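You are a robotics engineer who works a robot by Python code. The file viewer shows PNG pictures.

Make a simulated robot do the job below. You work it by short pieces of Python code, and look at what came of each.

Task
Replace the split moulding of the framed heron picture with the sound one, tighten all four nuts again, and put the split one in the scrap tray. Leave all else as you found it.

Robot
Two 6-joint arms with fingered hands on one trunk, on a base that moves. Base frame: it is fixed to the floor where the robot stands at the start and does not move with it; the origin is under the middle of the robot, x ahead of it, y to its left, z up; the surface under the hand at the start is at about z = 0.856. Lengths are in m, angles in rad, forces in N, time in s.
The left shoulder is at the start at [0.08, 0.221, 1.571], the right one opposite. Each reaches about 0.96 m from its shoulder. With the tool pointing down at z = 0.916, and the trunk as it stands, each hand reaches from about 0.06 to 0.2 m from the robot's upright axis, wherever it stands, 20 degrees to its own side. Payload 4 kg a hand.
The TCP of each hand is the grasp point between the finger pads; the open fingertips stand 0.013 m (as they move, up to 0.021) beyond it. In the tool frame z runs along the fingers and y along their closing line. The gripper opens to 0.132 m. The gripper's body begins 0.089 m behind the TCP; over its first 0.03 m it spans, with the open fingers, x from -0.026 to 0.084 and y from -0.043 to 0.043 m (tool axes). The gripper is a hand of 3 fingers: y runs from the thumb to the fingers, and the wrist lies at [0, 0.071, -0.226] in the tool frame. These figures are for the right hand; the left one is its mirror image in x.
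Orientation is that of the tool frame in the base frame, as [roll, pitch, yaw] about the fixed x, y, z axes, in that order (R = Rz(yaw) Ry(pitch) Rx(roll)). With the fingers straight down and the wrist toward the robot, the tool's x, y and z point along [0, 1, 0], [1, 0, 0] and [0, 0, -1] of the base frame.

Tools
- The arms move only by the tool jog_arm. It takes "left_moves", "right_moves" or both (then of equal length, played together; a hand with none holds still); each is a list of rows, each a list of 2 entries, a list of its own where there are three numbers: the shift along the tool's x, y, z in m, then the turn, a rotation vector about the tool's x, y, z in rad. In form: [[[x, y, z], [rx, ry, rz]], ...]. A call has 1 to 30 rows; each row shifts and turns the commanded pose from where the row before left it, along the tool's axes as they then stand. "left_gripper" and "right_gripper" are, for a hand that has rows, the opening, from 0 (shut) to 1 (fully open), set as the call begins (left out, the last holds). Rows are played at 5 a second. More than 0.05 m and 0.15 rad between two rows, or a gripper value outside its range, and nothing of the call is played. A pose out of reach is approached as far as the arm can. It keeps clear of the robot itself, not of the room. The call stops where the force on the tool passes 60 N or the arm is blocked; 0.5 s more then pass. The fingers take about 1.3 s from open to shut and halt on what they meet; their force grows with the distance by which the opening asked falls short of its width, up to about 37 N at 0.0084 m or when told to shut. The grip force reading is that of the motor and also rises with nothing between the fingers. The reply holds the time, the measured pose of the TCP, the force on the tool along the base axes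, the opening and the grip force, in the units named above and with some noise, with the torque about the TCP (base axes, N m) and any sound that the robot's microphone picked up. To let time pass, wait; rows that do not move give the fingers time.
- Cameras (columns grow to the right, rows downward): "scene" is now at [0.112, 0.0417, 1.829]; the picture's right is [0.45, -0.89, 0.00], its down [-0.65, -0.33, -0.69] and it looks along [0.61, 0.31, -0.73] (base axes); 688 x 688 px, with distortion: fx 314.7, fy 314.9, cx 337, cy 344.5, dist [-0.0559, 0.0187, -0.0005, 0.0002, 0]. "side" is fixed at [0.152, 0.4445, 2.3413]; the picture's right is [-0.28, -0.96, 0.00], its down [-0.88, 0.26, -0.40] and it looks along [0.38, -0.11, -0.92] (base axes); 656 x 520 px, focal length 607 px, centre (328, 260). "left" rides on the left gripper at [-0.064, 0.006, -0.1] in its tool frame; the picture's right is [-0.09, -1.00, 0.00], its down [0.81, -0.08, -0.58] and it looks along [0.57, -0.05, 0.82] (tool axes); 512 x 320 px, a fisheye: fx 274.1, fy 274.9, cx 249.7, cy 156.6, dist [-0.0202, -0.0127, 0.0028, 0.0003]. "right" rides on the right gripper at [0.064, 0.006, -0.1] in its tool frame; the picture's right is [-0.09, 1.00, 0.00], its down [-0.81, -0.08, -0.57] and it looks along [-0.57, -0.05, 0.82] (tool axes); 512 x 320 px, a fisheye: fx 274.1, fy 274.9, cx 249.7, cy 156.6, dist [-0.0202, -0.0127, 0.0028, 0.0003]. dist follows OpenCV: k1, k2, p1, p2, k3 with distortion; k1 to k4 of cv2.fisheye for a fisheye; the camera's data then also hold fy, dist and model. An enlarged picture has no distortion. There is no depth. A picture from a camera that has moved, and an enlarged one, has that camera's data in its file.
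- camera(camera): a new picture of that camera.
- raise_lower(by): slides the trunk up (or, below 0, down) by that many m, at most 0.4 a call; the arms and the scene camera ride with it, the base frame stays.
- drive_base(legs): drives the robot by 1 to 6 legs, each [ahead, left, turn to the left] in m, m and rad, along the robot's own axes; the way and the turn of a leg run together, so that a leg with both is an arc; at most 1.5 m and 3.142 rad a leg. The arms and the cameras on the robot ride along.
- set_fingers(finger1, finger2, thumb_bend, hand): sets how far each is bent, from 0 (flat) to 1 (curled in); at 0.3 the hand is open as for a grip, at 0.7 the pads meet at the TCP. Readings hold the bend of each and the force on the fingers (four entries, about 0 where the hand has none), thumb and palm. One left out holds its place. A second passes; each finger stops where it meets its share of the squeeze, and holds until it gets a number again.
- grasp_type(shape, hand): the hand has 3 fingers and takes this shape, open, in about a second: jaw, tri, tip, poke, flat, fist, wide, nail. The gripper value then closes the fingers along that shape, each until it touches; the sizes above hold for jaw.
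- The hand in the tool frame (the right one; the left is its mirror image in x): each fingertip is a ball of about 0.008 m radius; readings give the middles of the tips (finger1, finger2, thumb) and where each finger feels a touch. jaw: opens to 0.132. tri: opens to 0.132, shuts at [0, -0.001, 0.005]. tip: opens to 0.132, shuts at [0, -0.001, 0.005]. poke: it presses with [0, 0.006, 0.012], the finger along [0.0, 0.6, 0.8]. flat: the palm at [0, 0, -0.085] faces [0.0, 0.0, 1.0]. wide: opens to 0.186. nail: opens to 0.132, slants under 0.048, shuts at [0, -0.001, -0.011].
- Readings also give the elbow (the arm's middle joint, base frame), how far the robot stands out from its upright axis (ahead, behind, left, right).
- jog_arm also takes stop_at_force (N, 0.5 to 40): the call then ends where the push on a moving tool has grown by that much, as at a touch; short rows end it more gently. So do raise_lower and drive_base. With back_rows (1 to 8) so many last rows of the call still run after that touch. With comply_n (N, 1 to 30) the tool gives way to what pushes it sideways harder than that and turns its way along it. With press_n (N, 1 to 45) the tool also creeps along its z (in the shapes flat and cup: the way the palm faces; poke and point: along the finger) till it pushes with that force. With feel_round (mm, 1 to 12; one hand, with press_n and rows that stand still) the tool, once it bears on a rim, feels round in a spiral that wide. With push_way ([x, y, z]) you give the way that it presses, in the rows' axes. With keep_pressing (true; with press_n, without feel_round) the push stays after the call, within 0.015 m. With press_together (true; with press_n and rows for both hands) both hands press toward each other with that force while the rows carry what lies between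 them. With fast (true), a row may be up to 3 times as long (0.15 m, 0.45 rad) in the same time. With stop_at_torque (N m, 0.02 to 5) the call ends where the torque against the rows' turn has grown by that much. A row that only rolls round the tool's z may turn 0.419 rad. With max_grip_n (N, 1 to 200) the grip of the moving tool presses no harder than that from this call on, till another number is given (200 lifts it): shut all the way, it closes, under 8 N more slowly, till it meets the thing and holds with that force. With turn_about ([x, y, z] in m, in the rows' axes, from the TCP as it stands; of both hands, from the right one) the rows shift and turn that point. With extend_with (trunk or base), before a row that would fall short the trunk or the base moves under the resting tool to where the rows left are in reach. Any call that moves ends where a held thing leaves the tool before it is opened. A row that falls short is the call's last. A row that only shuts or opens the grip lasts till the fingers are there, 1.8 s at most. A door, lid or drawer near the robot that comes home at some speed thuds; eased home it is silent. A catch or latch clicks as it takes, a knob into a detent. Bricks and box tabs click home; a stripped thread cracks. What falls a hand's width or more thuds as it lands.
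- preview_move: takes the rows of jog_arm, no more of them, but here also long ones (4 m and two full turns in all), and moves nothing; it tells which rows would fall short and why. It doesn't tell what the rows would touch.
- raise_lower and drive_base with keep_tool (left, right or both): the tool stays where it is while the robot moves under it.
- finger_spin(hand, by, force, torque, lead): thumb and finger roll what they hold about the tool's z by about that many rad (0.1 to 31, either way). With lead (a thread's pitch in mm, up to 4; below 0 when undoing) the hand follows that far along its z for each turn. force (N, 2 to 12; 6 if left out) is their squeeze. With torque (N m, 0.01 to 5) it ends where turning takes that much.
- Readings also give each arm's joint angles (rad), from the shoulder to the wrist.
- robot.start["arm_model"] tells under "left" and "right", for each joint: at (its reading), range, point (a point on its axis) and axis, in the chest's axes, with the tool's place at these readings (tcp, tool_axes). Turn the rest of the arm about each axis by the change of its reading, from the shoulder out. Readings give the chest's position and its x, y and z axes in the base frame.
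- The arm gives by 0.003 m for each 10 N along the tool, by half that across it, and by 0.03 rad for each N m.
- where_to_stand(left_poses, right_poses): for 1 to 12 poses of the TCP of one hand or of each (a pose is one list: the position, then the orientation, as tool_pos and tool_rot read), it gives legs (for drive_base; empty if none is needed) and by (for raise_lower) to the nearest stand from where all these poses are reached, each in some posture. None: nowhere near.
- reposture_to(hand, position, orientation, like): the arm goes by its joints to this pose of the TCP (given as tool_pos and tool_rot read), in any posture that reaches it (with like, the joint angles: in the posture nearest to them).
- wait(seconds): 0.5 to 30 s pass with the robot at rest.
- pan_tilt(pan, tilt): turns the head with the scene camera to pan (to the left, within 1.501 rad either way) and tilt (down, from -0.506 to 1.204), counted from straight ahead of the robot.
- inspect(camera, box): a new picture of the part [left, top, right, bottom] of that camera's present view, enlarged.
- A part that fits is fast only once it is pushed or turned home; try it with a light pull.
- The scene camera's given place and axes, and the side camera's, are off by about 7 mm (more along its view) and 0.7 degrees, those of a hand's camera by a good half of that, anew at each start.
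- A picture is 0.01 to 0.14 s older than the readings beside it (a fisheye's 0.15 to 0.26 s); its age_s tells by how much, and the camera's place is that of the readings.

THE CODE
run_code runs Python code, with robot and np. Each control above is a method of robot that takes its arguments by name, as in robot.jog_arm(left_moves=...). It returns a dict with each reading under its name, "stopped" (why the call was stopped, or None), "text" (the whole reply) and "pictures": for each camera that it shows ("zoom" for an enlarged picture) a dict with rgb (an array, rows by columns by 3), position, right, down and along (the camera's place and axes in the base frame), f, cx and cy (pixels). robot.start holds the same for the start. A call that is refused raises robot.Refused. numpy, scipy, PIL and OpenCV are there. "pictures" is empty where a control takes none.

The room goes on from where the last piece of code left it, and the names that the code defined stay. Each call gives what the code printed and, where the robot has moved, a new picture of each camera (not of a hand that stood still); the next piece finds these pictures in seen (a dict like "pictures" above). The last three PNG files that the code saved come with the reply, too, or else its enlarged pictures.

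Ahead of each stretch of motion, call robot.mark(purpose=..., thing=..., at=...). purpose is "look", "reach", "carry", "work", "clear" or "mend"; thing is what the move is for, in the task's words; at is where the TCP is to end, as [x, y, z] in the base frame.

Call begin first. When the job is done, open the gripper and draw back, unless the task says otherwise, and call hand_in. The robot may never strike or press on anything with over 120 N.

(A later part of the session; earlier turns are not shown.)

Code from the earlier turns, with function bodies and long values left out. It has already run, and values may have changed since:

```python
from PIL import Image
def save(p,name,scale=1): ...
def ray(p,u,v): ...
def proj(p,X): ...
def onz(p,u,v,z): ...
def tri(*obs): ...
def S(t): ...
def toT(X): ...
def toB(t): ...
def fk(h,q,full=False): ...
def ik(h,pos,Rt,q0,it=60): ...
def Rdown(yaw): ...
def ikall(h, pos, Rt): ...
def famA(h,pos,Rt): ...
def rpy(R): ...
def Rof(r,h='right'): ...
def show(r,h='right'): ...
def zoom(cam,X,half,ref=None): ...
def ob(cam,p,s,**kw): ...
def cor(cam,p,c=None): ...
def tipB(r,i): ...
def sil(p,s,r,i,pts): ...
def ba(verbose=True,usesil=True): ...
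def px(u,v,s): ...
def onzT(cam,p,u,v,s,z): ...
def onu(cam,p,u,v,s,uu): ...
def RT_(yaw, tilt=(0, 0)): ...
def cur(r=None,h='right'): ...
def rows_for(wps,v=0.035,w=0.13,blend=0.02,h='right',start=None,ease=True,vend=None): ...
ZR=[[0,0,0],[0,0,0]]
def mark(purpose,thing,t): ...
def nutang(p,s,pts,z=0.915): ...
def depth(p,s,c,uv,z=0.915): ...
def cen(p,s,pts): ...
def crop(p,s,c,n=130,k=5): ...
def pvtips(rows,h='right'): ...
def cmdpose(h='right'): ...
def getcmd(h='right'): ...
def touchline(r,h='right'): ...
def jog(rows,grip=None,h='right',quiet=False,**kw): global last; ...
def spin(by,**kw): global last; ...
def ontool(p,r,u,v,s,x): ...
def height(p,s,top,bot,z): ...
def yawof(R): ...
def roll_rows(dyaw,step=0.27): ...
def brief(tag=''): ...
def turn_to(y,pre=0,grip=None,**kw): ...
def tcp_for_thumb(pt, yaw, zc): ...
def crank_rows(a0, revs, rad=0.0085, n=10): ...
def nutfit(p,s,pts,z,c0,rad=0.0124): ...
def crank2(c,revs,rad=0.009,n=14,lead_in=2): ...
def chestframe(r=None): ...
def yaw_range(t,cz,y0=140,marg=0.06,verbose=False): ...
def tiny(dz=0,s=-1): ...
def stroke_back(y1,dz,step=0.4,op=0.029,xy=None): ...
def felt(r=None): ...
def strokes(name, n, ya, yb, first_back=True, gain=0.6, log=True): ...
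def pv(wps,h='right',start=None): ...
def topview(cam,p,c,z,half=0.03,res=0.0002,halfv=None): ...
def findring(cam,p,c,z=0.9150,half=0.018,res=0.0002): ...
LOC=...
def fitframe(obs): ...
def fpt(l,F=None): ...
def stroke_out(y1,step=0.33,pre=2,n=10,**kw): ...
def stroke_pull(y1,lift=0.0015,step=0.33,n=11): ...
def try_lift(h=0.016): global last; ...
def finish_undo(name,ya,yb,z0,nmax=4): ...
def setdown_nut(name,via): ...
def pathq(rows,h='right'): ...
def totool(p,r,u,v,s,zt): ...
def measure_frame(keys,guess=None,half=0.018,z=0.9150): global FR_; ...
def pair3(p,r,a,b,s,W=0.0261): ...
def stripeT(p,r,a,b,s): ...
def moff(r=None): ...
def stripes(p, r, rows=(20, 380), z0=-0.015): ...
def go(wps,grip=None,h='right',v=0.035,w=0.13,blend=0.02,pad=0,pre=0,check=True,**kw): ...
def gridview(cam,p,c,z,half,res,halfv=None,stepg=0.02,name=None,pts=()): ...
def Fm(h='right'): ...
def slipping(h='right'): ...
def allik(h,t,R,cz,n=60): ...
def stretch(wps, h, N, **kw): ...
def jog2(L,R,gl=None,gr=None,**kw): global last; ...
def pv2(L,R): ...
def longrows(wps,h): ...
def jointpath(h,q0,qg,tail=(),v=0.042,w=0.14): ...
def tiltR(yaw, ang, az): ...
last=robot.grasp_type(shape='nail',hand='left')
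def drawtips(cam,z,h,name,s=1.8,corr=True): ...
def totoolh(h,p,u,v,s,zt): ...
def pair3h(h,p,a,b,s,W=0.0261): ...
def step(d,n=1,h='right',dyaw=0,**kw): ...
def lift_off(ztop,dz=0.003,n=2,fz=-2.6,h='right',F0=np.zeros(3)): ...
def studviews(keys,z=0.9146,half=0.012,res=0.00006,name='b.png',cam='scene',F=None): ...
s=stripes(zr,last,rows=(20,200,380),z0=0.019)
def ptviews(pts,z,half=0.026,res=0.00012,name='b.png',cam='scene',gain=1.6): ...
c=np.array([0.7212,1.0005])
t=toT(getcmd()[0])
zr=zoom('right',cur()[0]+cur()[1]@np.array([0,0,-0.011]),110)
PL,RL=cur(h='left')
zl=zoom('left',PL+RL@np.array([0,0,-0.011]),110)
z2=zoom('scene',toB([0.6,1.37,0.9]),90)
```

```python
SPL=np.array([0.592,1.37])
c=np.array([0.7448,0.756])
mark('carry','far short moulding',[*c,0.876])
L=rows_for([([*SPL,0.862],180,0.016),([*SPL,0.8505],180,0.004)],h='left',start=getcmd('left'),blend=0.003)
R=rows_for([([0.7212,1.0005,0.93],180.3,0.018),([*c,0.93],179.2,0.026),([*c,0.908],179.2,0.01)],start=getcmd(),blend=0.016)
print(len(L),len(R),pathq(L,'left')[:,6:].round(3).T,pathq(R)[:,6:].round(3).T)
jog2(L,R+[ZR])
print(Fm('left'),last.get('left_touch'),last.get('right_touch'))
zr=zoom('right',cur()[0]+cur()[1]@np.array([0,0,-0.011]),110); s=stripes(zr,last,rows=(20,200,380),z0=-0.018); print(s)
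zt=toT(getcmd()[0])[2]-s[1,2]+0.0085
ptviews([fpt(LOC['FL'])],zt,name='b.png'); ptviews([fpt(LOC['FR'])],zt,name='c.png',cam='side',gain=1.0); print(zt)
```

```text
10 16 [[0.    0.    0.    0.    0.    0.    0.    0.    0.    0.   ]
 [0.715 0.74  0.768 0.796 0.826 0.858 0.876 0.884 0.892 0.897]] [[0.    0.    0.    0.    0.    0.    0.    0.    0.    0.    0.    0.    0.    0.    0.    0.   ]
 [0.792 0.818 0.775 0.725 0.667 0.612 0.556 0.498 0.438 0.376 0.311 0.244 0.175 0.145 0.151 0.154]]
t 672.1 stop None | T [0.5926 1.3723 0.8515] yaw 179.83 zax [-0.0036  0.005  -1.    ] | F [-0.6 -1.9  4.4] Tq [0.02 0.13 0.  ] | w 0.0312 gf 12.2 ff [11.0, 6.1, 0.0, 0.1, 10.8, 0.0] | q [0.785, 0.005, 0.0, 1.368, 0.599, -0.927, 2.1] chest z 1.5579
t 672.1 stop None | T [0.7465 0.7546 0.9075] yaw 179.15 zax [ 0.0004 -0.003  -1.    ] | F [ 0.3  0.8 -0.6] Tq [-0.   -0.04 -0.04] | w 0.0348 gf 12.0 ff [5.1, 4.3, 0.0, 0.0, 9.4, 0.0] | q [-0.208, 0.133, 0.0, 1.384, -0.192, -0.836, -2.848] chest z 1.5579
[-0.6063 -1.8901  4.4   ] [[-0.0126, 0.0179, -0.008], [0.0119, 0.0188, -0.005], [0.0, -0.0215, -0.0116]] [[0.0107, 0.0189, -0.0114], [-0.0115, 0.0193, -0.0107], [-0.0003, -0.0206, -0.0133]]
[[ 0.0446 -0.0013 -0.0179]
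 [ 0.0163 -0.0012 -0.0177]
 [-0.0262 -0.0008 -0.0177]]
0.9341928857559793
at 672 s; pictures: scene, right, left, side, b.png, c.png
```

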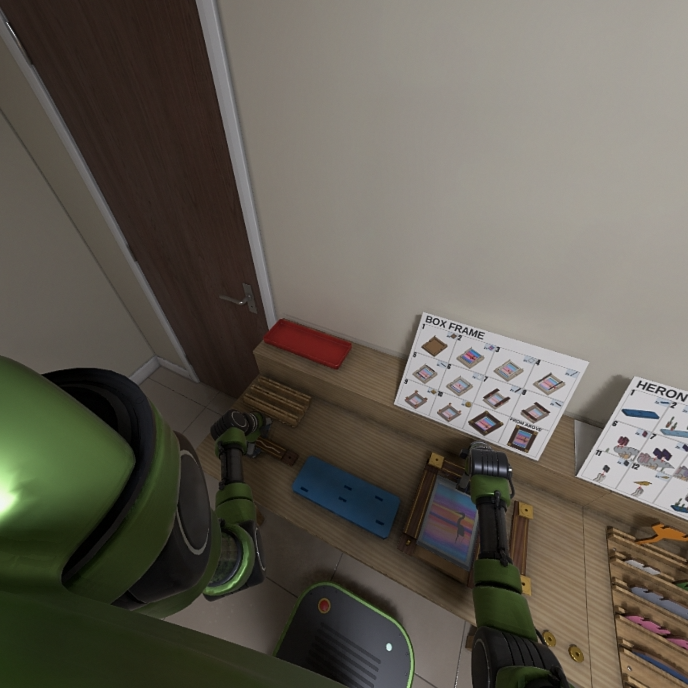

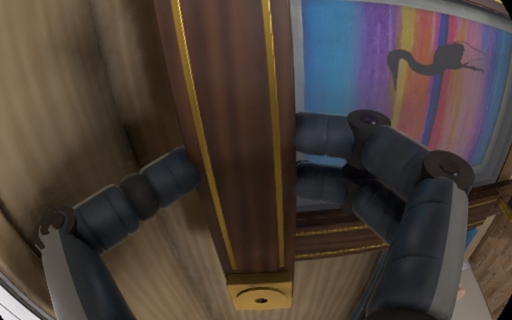

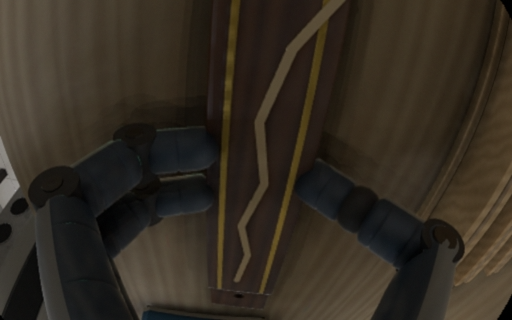

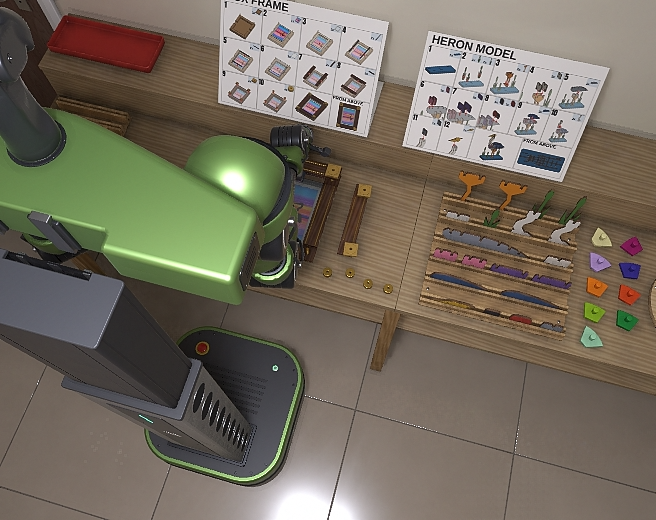

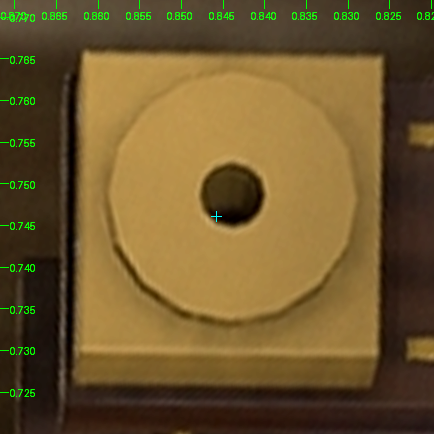

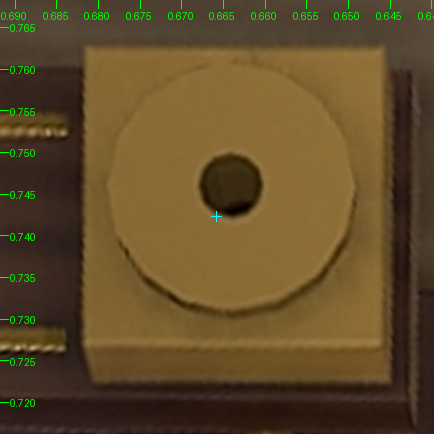

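```python
c=np.array([0.7448-0.0026,0.756+0.0018])
go([([*c,0.907],178.85),([*c,0.898],178.85)],v=0.002,blend=0.0005,stop_at_force=2.0,check=False)
print(Fm(),toT(getcmd()[0]))
zr=zoom('right',cur()[0]+cur()[1]@np.array([0,0,-0.011]),110); s=stripes(zr,last,rows=(20,200,380),z0=-0.018); print(s)
zt=toT(getcmd()[0])[2]-s[1,2]+0.0085
ptviews([fpt(LOC['FL'])],zt,name='b.png'); ptviews([fpt(LOC['FR'])],zt,name='c.png',cam='side',gain=1.0); print(zt)
```

```text
t 674.2 stop stopped in row 8 (right hand): the force on the tool changed by as much as was asked; the commanded pose now lies on the row's line, as far along as the tool got | T [0.7433 0.7564 0.9021] yaw 179.15 zax [ 0.0004 -0.003  -1.    ] | F [ 0.4 -0.2 -1. ] Tq [-0.01 -0.01  0.03] | w 0.0348 gf 12.1 ff [4.9, 4.5, 0.1, 0.0, 9.5, 0.0] | q [-0.216, 0.126, 0.0, 1.374, -0.201, -0.822, -2.833] chest z 1.5565
   tips [[0.0116, 0.0234, -0.0114], [-0.0126, 0.0246, -0.012], [-0.0004, -0.0261, -0.0128]] touch [[0.0101, 0.0191, -0.0112], [-0.0122, 0.019, -0.012], [0.0007, -0.0215, -0.0131]]
   >> ["stopped in row 8 (right hand): the force on the tool changed by as much as was asked; the commanded pose now lies on the row's line, as far along as the tool got"]
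[ 0.3787 -0.2379 -1.    ] [0.7423 0.7576 0.901 ]
[[ 0.0443 -0.002  -0.0166]
 [ 0.016  -0.0018 -0.0168]
 [-0.0259 -0.0015 -0.0177]]
0.9263718366263942
at 674 s; pictures: scene, right, side, b.png, c.png
```

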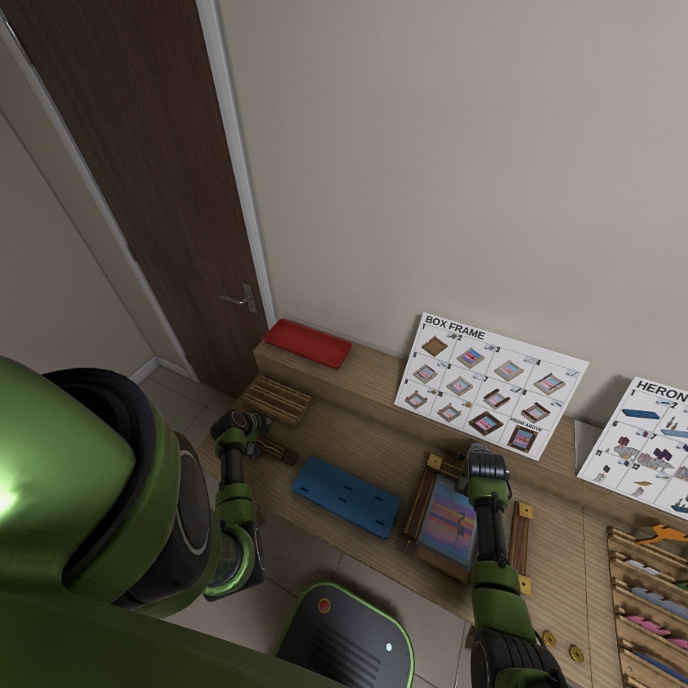

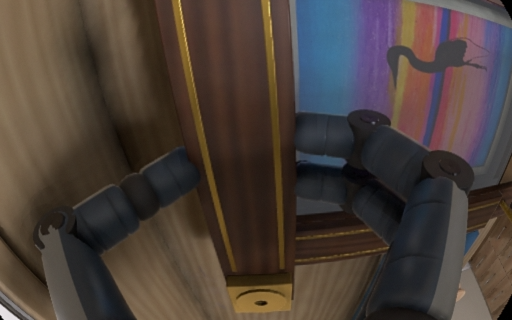

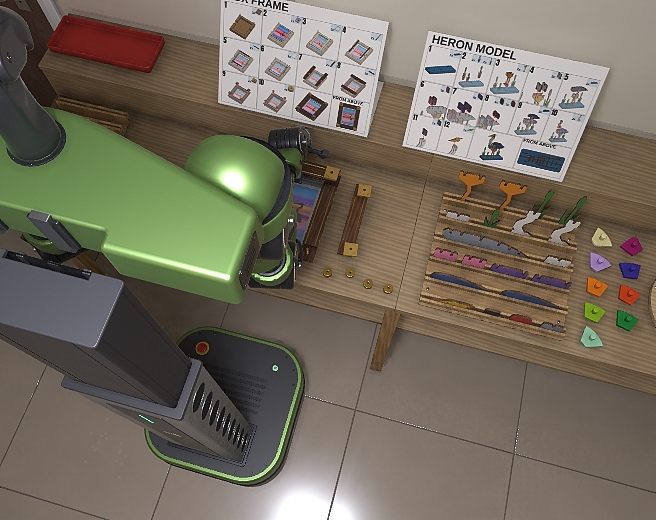

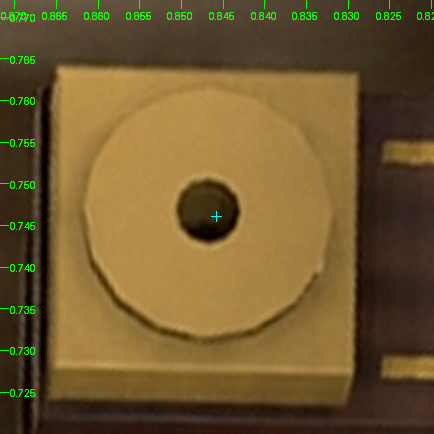

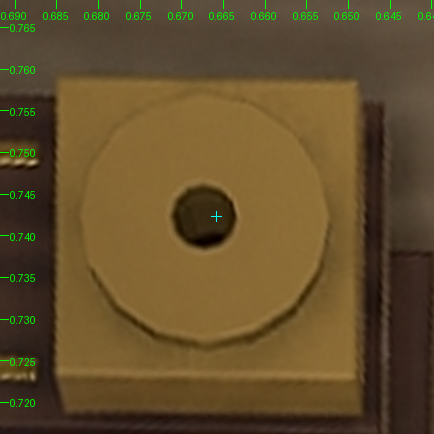

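```python
def lower_on(zend,dz=0.003,n=2,h='right',fz=1.5):
    while toT(getcmd(h)[0])[2]>zend+0.0002:
        F=Fm(h); d=np.clip(F[:2]/4000*(np.abs(F[:2])>0.6),-0.001,0.001)
        step([d[0],d[1],-min(dz,toT(getcmd(h)[0])[2]-zend)],n,h)
        if Fm(h)[2]>fz: print('touch'); return False
    return True
step([-0.0002,-0.001,-0.002],2)
ok=lower_on(0.890)
zr=zoom('right',cur()[0]+cur()[1]@np.array([0,0,-0.011]),110); s=stripes(zr,last,rows=(20,200,380),z0=-0.018); print(s)
zt=toT(getcmd()[0])[2]-s[1,2]+0.0085
ptviews([fpt(LOC['FL'])],zt,name='b.png'); ptviews([fpt(LOC['FR'])],zt,name='c.png',cam='side',gain=1.0); print(zt)
```

```text
T [0.7431 0.758  0.8997] Fm [-0.1 -0.2 -0.2] Tq [0.03 0.01 0.02] w 0.0348 ff [4.9, 4.6, 9.4] touch yz [[0.0189, -0.0107], [0.0197, -0.0116], [-0.0202, -0.0123]] 
T [0.7418 0.7566 0.8966] Fm [ 0.5 -0.3 -0.4] Tq [0.05 0.01 0.02] w 0.0348 ff [4.6, 4.9, 10.0] touch yz [[0.0189, -0.0104], [0.0197, -0.0123], [-0.0205, -0.0131]] 
T [0.7429 0.7571 0.8942] Fm [ 0.  -1.2  0.8] Tq [ 0.05 -0.02  0.05] w 0.0347 ff [4.6, 5.5, 10.2] touch yz [[0.0194, -0.0113], [0.0193, -0.011], [-0.0211, -0.0125]] 
T [0.7426 0.7582 0.8915] Fm [-0.2 -1.6  2.3] Tq [ 0.11 -0.03  0.03] w 0.0348 ff [4.6, 5.8, 10.2] touch yz [[0.0192, -0.0106], [0.0194, -0.0114], [-0.0213, -0.013]] 
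touch
[[ 0.0447 -0.001  -0.0139]
 [ 0.0163 -0.0005 -0.0173]
 [-0.0223  0.0001 -0.0223]]
0.9158539298627998
at 678 s; pictures: scene, right, side, b.png, c.png
```

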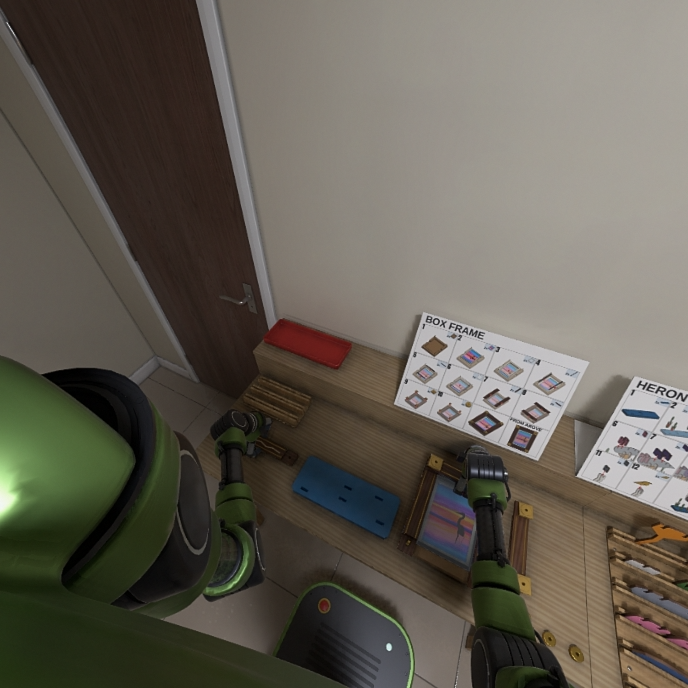

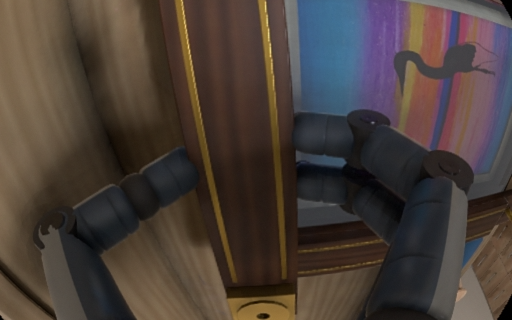

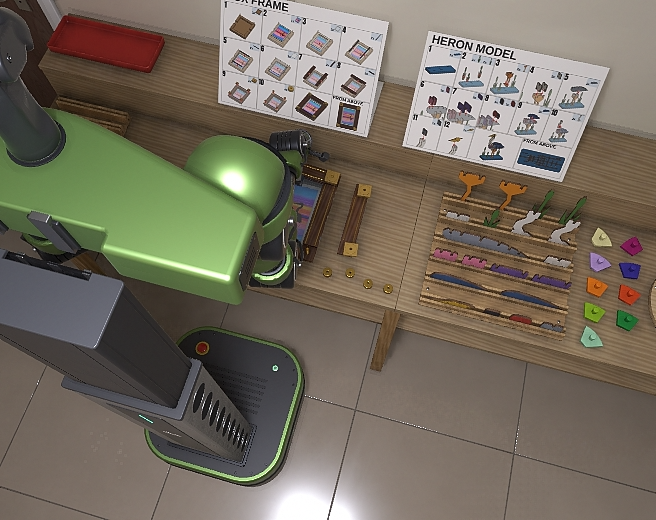

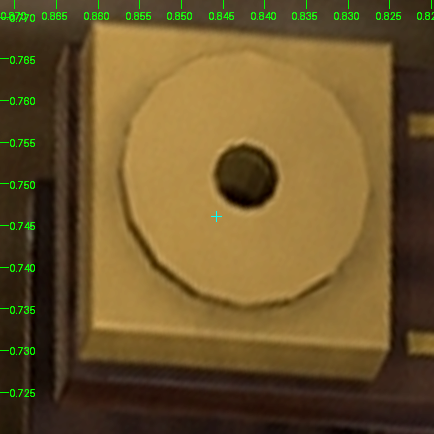

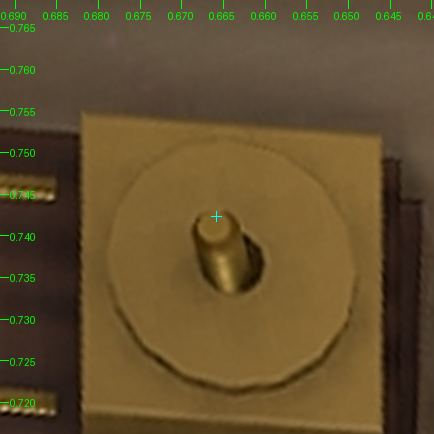

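```python
z3=zoom('scene',toB([0.74,0.845,0.91]),30); a=np.clip(z3['rgb']*1.9,0,255).astype(np.uint8); Image.fromarray(a).resize((1000,1000),Image.LANCZOS).save('a.png')
zr=zoom('right',toB([0.745,0.835,0.915]),60); a=np.clip(zr['rgb']*1.5,0,255).astype(np.uint8); Image.fromarray(a).resize((900,900),Image.LANCZOS).save('b.png')
zt2=zt+0.0112
ptviews([fpt(LOC['FL'])],zt2,name='c.png',res=0.00007)
print(toT(getcmd()[0]))
```

```text
[0.7421 0.7562 0.89  ]
at 678 s; pictures: a.png, b.png, c.png
```

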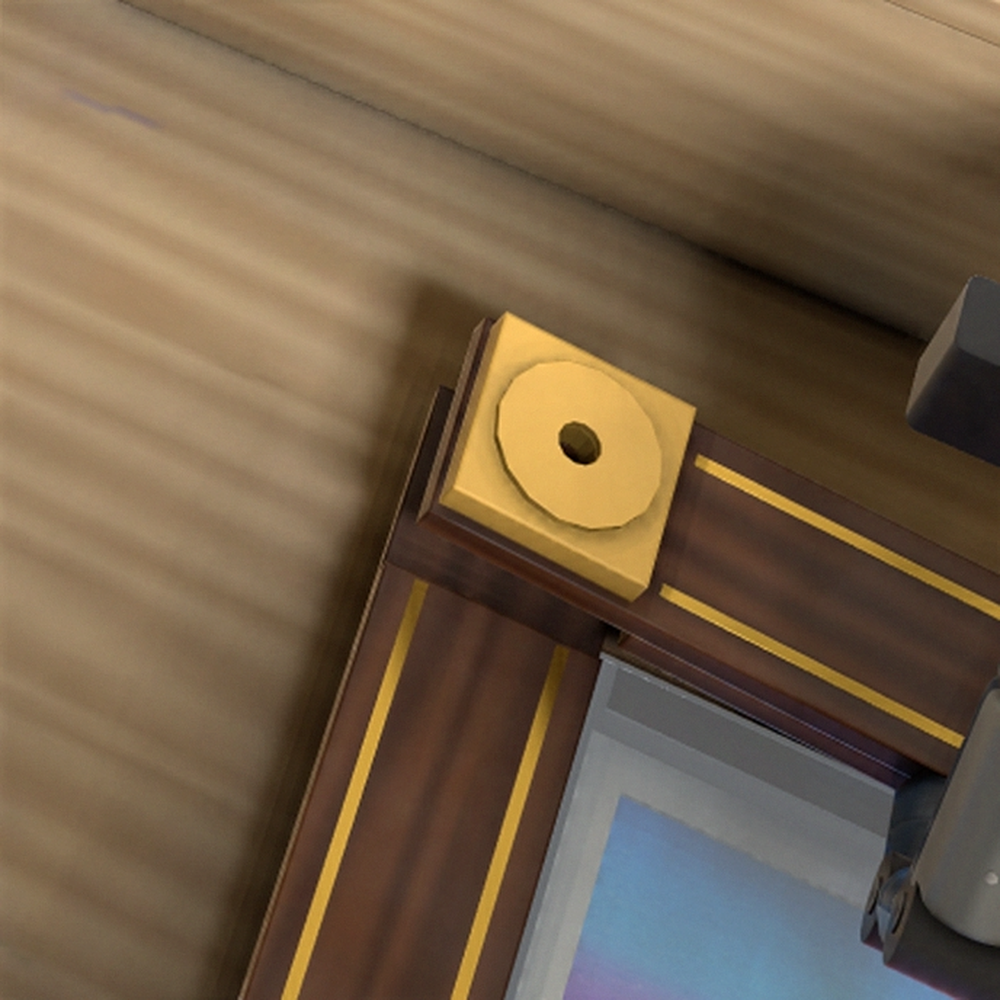

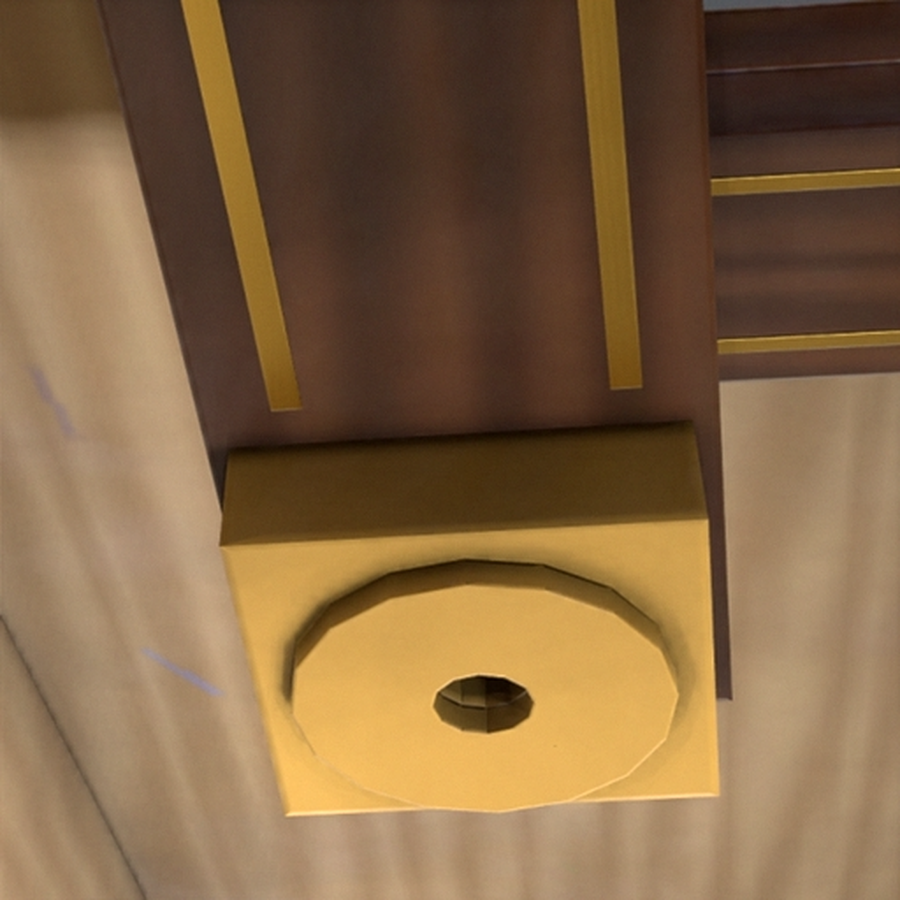

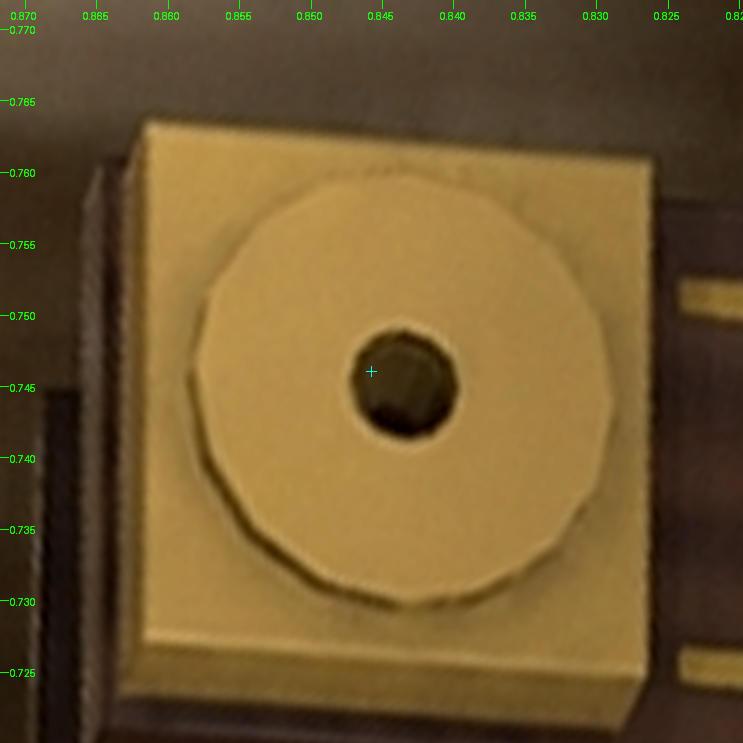

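```python
def st():
    zr=zoom('right',cur()[0]+cur()[1]@np.array([0,0,-0.011]),110); s=stripes(zr,last,rows=(20,200,380),z0=-0.018)
    print('   pitch %.1f deg  top %.4f  y %.4f yawoff %.2f'%(np.degrees(np.arctan2(s[0,2]-s[2,2],s[0,0]-s[2,0])),np.interp(0,s[::-1,0],s[::-1,2]),s[1,1],-np.degrees(np.arctan2(s[0,1]-s[2,1],s[0,0]-s[2,0])))); return s
step([0.0008,-0.0005,-0.001],1); s=st()
step([0.0,0.0,-0.002],2); s=st()
```

```text
T [0.7427 0.7578 0.8911] Fm [-0.9  0.2  4. ] Tq [ 0.05 -0.01  0.02] w 0.0348 ff [4.7, 6.1, 10.0] touch yz [[0.0183, -0.0112], [0.0198, -0.0112], [-0.0205, -0.0128]] 
   pitch 7.3 deg  top -0.0196  y -0.0005 yawoff 0.97
T [0.7429 0.7571 0.8906] Fm [-0.5  0.4  5.7] Tq [0.08 0.02 0.  ] w 0.0351 ff [5.2, 5.6, 10.9] touch yz [[0.0185, -0.0109], [0.0199, -0.012], [-0.0212, -0.0125]] 
   pitch 7.3 deg  top -0.0200  y -0.0006 yawoff 1.06
at 679 s; pictures: scene, side, 910_zoom.png, 913_zoom.png
```

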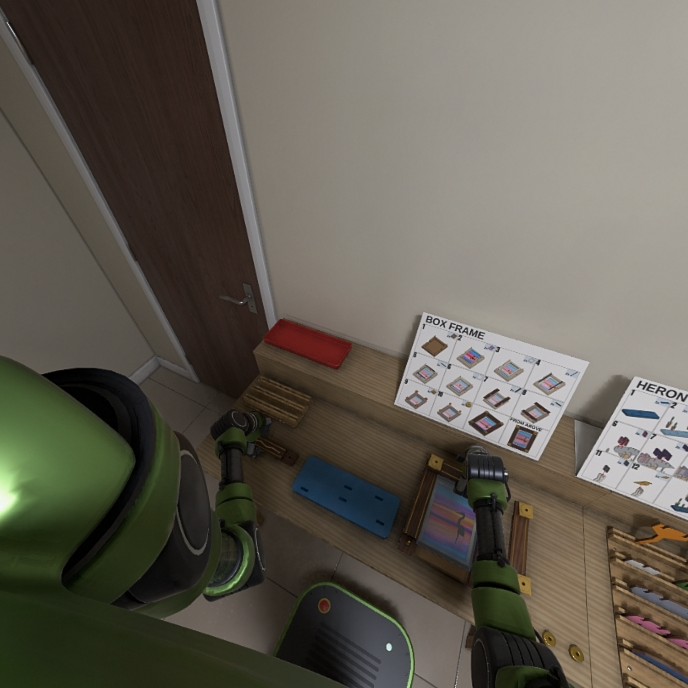

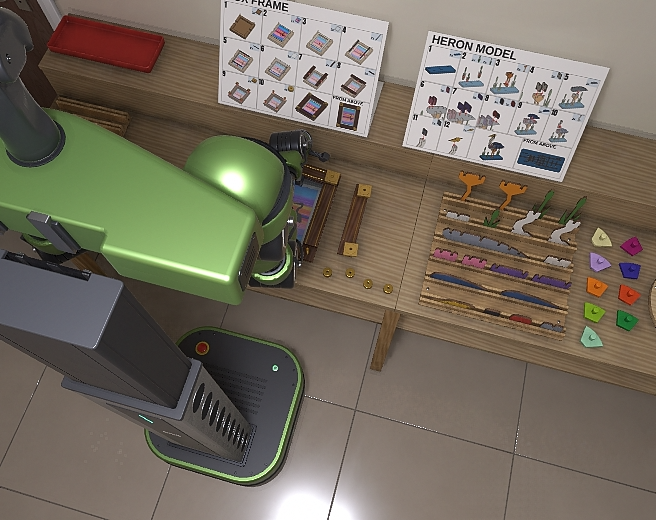

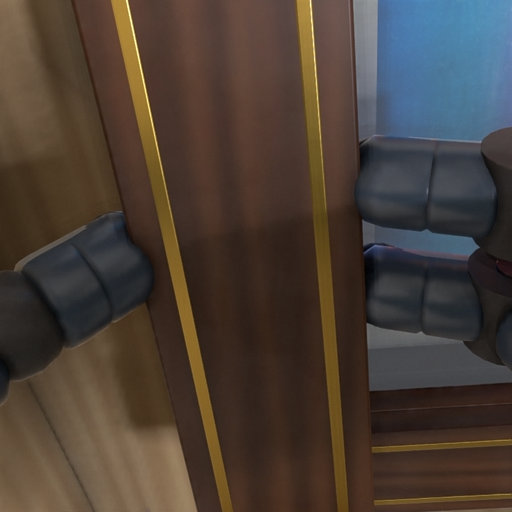

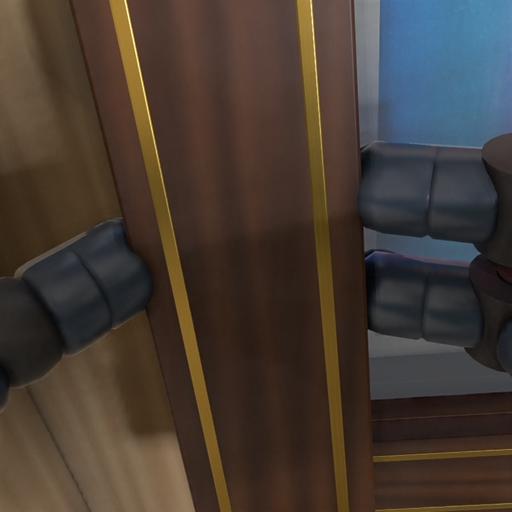

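```python
mark('mend','far short moulding',[0.7445,0.756,0.876])
step([0,0,0.0025],1)
step([0.0019,0.0,0.0],2,dyaw=-1.3); s=st()
step([0,0,-0.003],2); s=st()
print(toT(getcmd()[0]),yawof(getcmd()[1]))
```

```text
T [0.7429 0.7573 0.891 ] Fm [-0.6 -0.3  3.2] Tq [ 0.04 -0.    0.01] w 0.0351 ff [5.3, 5.7, 10.6] touch yz [[0.019, -0.0113], [0.0206, -0.0118], [-0.0215, -0.0132]] 
T [0.744  0.7553 0.8893] Fm [ 0.8  0.3 -0.9] Tq [-0.02  0.02  0.03] w 0.0321 ff [5.0, 3.8, 9.0] touch yz [[0.019, -0.0057], [0.0194, -0.0055], [-0.021, -0.0139]] 
   pitch 3.8 deg  top -0.0190  y -0.0008 yawoff 0.84
T [0.745  0.7571 0.8872] Fm [-0.5 -0.3 -0.9] Tq [ 0.01 -0.01  0.05] w 0.0315 ff [6.5, 4.1, 8.7] touch yz [[0.0188, -0.0047], [0.0196, -0.0059], [-0.0214, -0.0128]] 
   pitch 2.1 deg  top -0.0156  y -0.0004 yawoff 1.19
[0.7448 0.7557 0.8865] 177.5914193596755
at 682 s; pictures: scene, right, side, 918_zoom.png, 921_zoom.png
```

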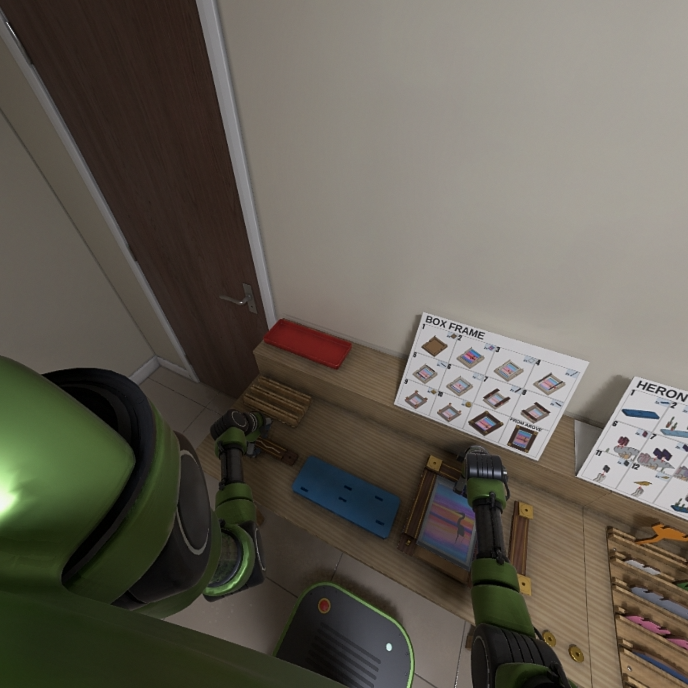

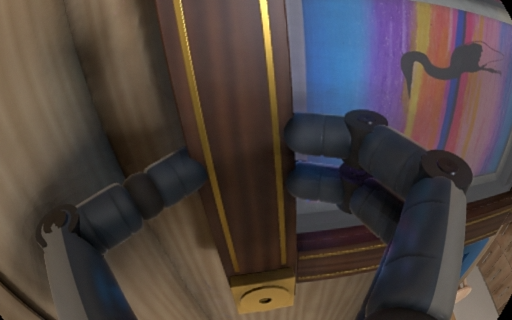

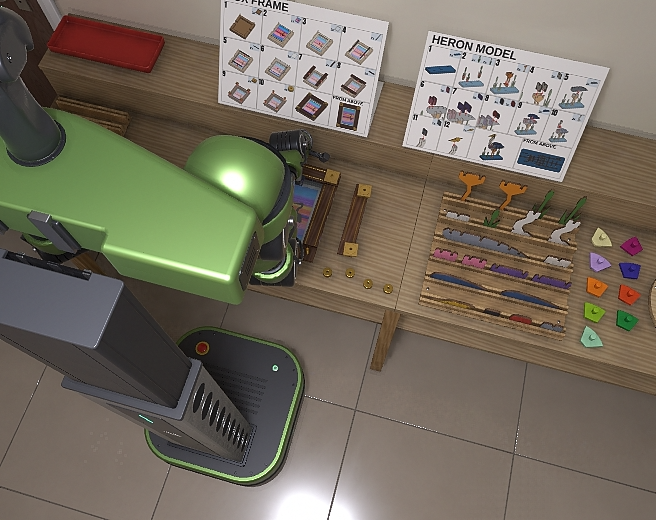

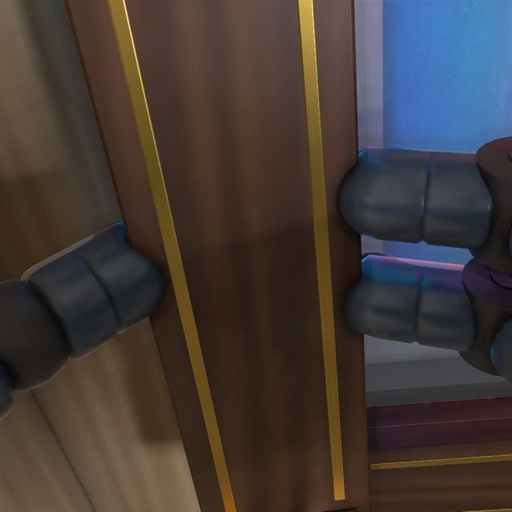

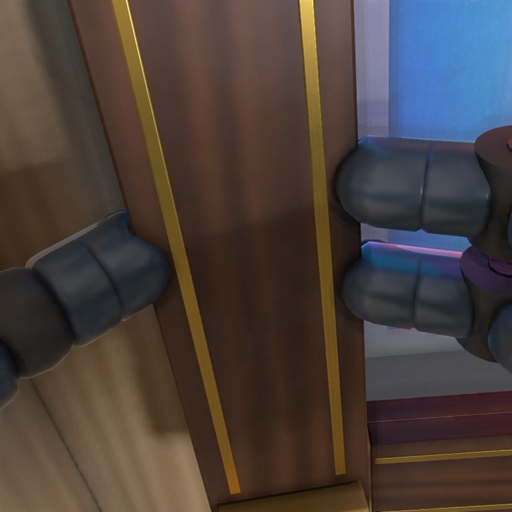

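```python
mark('carry','far short moulding',[0.7448,0.7557,0.878])
ok=lower_on(0.8775,0.003,2,fz=2.0); s=st()
ptviews([fpt(LOC['FL'])],0.904,name='b.png'); ptviews([fpt(LOC['FR'])],0.904,name='c.png',cam='side',gain=1.0)
```

```text
T [0.7438 0.756  0.8833] Fm [-0.1  0.1 -0.2] Tq [-0.03 -0.02  0.03] w 0.031 ff [5.5, 3.9, 9.1] touch yz [[0.0195, -0.0051], [0.0192, -0.0059], [-0.0211, -0.0122]] 
T [0.7448 0.7556 0.8816] Fm [-1.1  0.1  1.7] Tq [-0.03  0.04  0.06] w 0.0307 ff [6.6, 5.2, 10.0] touch yz [[0.0181, -0.0043], [0.0191, -0.0047], [-0.0201, -0.0133]] 
T [0.7462 0.7554 0.88  ] Fm [-0.9  0.1  4.1] Tq [0.02 0.07 0.  ] w 0.031 ff [5.4, 5.8, 10.4] touch yz [[0.0192, -0.0042], [0.019, -0.0051], [-0.02, -0.0132]] 
touch
   pitch -0.1 deg  top -0.0172  y 0.0001 yawoff 1.11
at 685 s; pictures: scene, right, side, b.png, c.png
```

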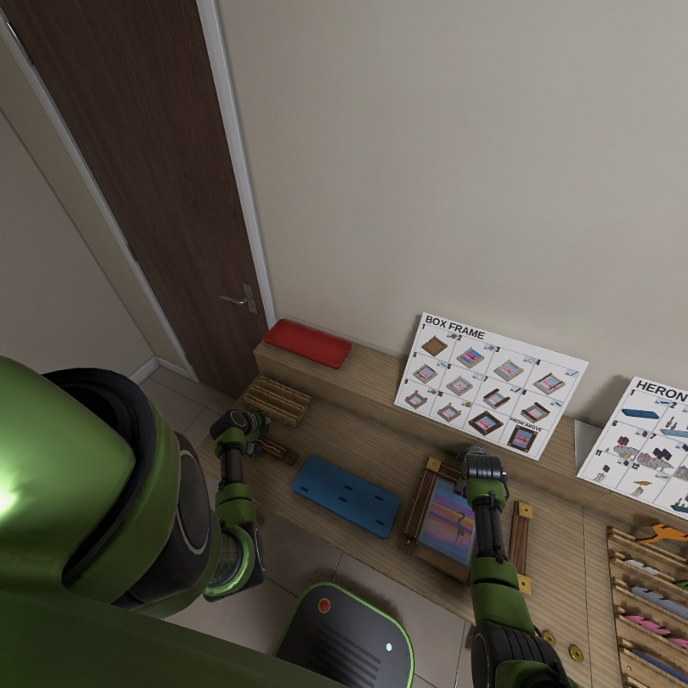

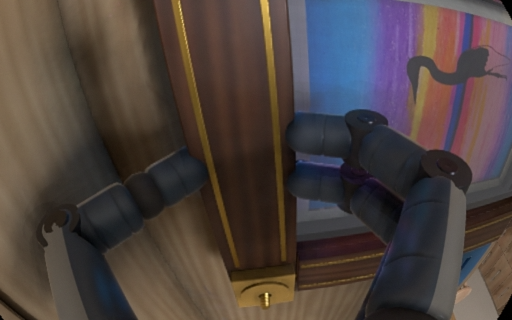

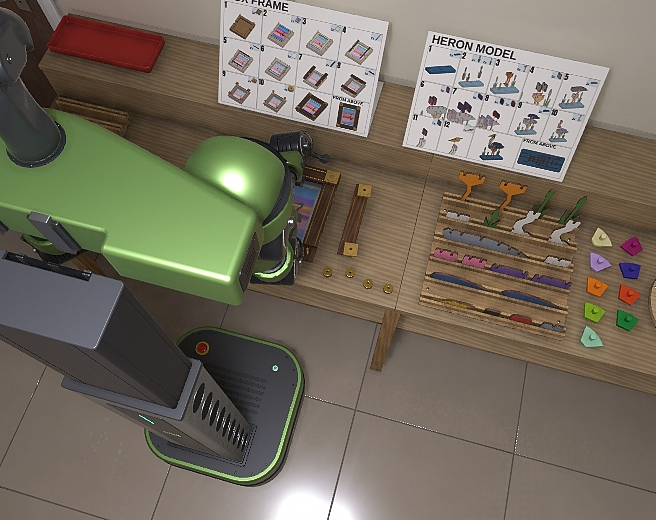

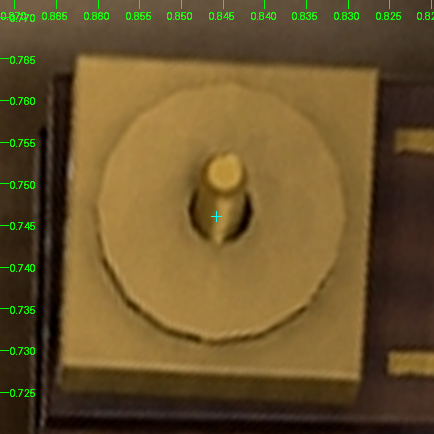

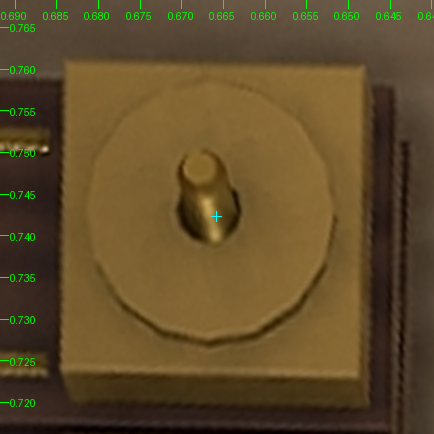

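```python
mark('clear','far short moulding',[0.7448,0.7557,0.93])
tl=toT(getcmd('left')[0]); tr=toT(getcmd()[0])
L=[ZR]*3+rows_for([([tl[0],tl[1],0.93],None)],v=0.022,h='left',start=getcmd('left'))
R=[ZR]*3+rows_for([([tr[0],tr[1],0.935],None)],v=0.018,start=getcmd())
jog2(L,R,gl=0.046,gr=0.046)
ptviews([fpt(LOC['FL'])],0.904,name='a.png')
ptviews([(0.7424,0.575),(0.5624,0.575)],0.8503+0.0165,half=0.035,res=0.00015,name='b.png',cam='side',gain=1.0)
ptviews([(0.7424,0.575),(0.5624,0.575)],0.8503+0.025,half=0.035,res=0.00015,name='c.png',cam='side',gain=1.0)
```

```text
t 689.0 stop None | T [0.5936 1.3714 0.9297] yaw 179.78 zax [-0.0046  0.007  -1.    ] | F [ 0.2  0.2 -1.8] Tq [-0.02 -0.    0.05] | w 0.0457 gf 0.0 ff [9.6, 14.0, 0.0, 0.0, 0.0, 0.1] | q [0.78, -0.035, 0.0, 1.649, 0.515, -1.129, 2.255] chest z 1.5574
t 689.0 stop None | T [0.744  0.7561 0.9345] yaw 177.66 zax [-0.0017 -0.0029 -1.    ] | F [ 0.5 -0.3 -0.6] Tq [-0.01  0.   -0.01] | w 0.0453 gf 0.1 ff [0.0, 0.0, 0.0, 0.1, 0.0, 0.0] | q [-0.215, 0.117, 0.0, 1.484, -0.199, -0.927, -2.829] chest z 1.5574
at 690 s; pictures: scene, right, left, side, a.png, b.png, c.png
```

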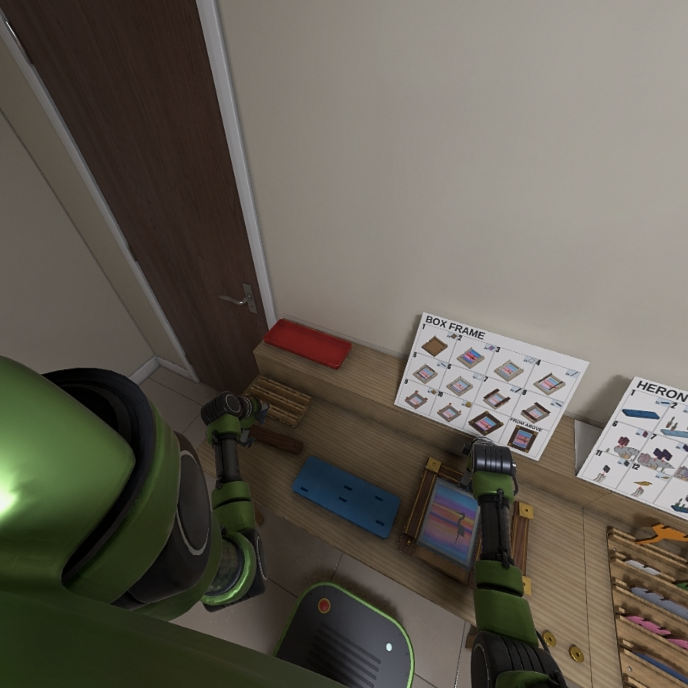

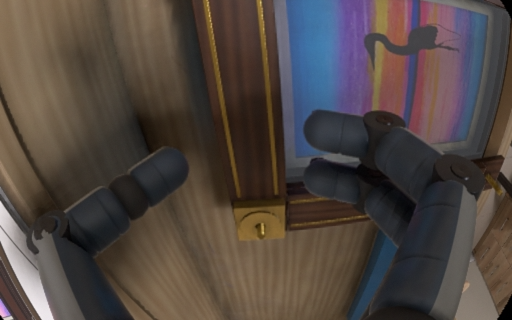

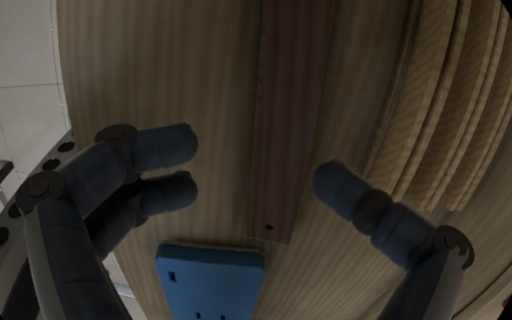

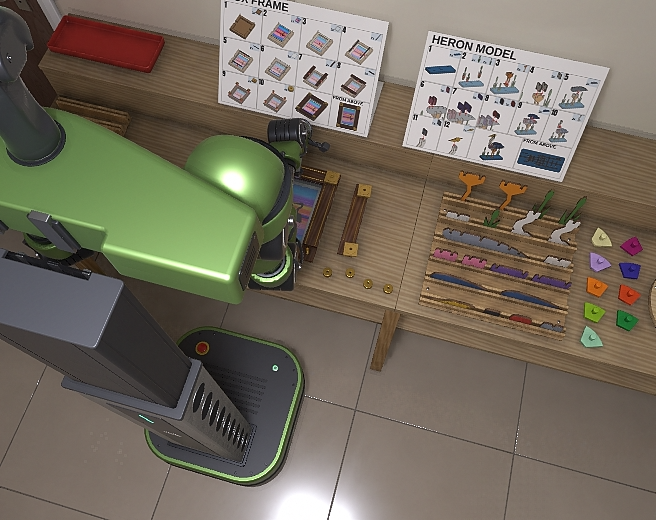

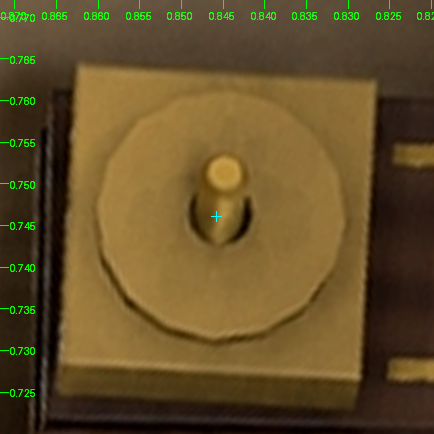

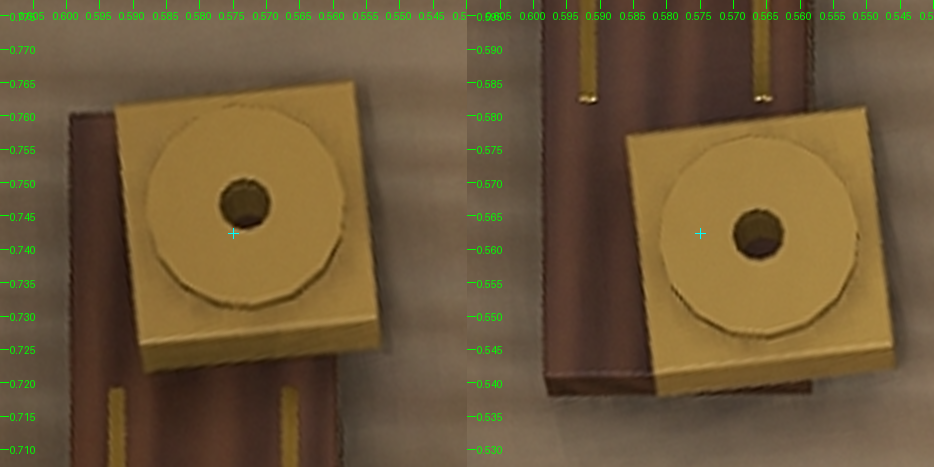

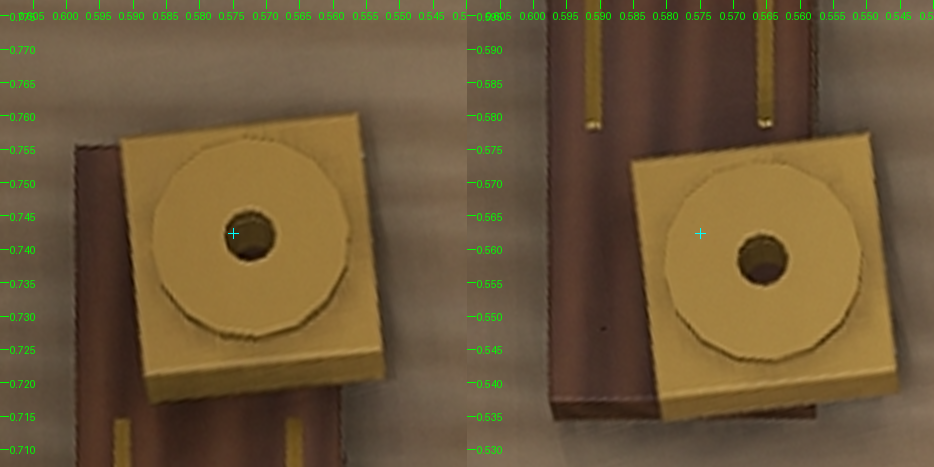

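```python
z2=zoom('scene',toB([0.6,1.37,0.87]),90); save(z2,'a.png')
PA=np.array([0.7435,0.573])
mark('reach','near left corner plate',[*PA,0.866])
go([([0.744,0.70,0.94],155),([0.7435,0.59,0.935],103),([*PA,0.892],96,0.02)],grip=0.044,blend=0.03,v=0.04,w=0.145,pad=2)
show(last,'left')
zr=zoom('right',toB([*PA,0.875]),90)
gridview('right',zr,PA,0.8753,0.035,0.0001,name='b.png',pts=[PA],stepg=0.005)
gridview('right',zr,PA,0.8668,0.035,0.0001,name='c.png',pts=[PA],stepg=0.005)
```

```text
t 692.7 stop None | T [0.7454 0.5733 0.8921] yaw 96.11 zax [ 0.0034 -0.0033 -1.    ] | F [-0.   0.4  0.7] Tq [ 0.02 -0.02 -0.01] | w 0.0439 gf 0.0 ff [0.0, 0.0, 0.0, 0.0, 0.0, 0.0] | q [0.051, 0.298, 0.0, 1.115, -0.71, -1.344, -1.588] chest z 1.5574
t 692.7 stop None | T [0.5938 1.3715 0.9301] yaw 179.78 zax [-0.0046  0.007  -1.    ] | F [ 0.3 -0.5 -0.1] Tq [ 0.03 -0.01  0.01] | w 0.0463 gf 0.2 ff [0.0, 0.0, 0.1, 0.0, 0.1, 0.0] | q [0.78, -0.035, 0.0, 1.649, 0.515, -1.131, 2.255] chest z 1.5574
at 693 s; pictures: scene, right, side, a.png, b.png, c.png
```

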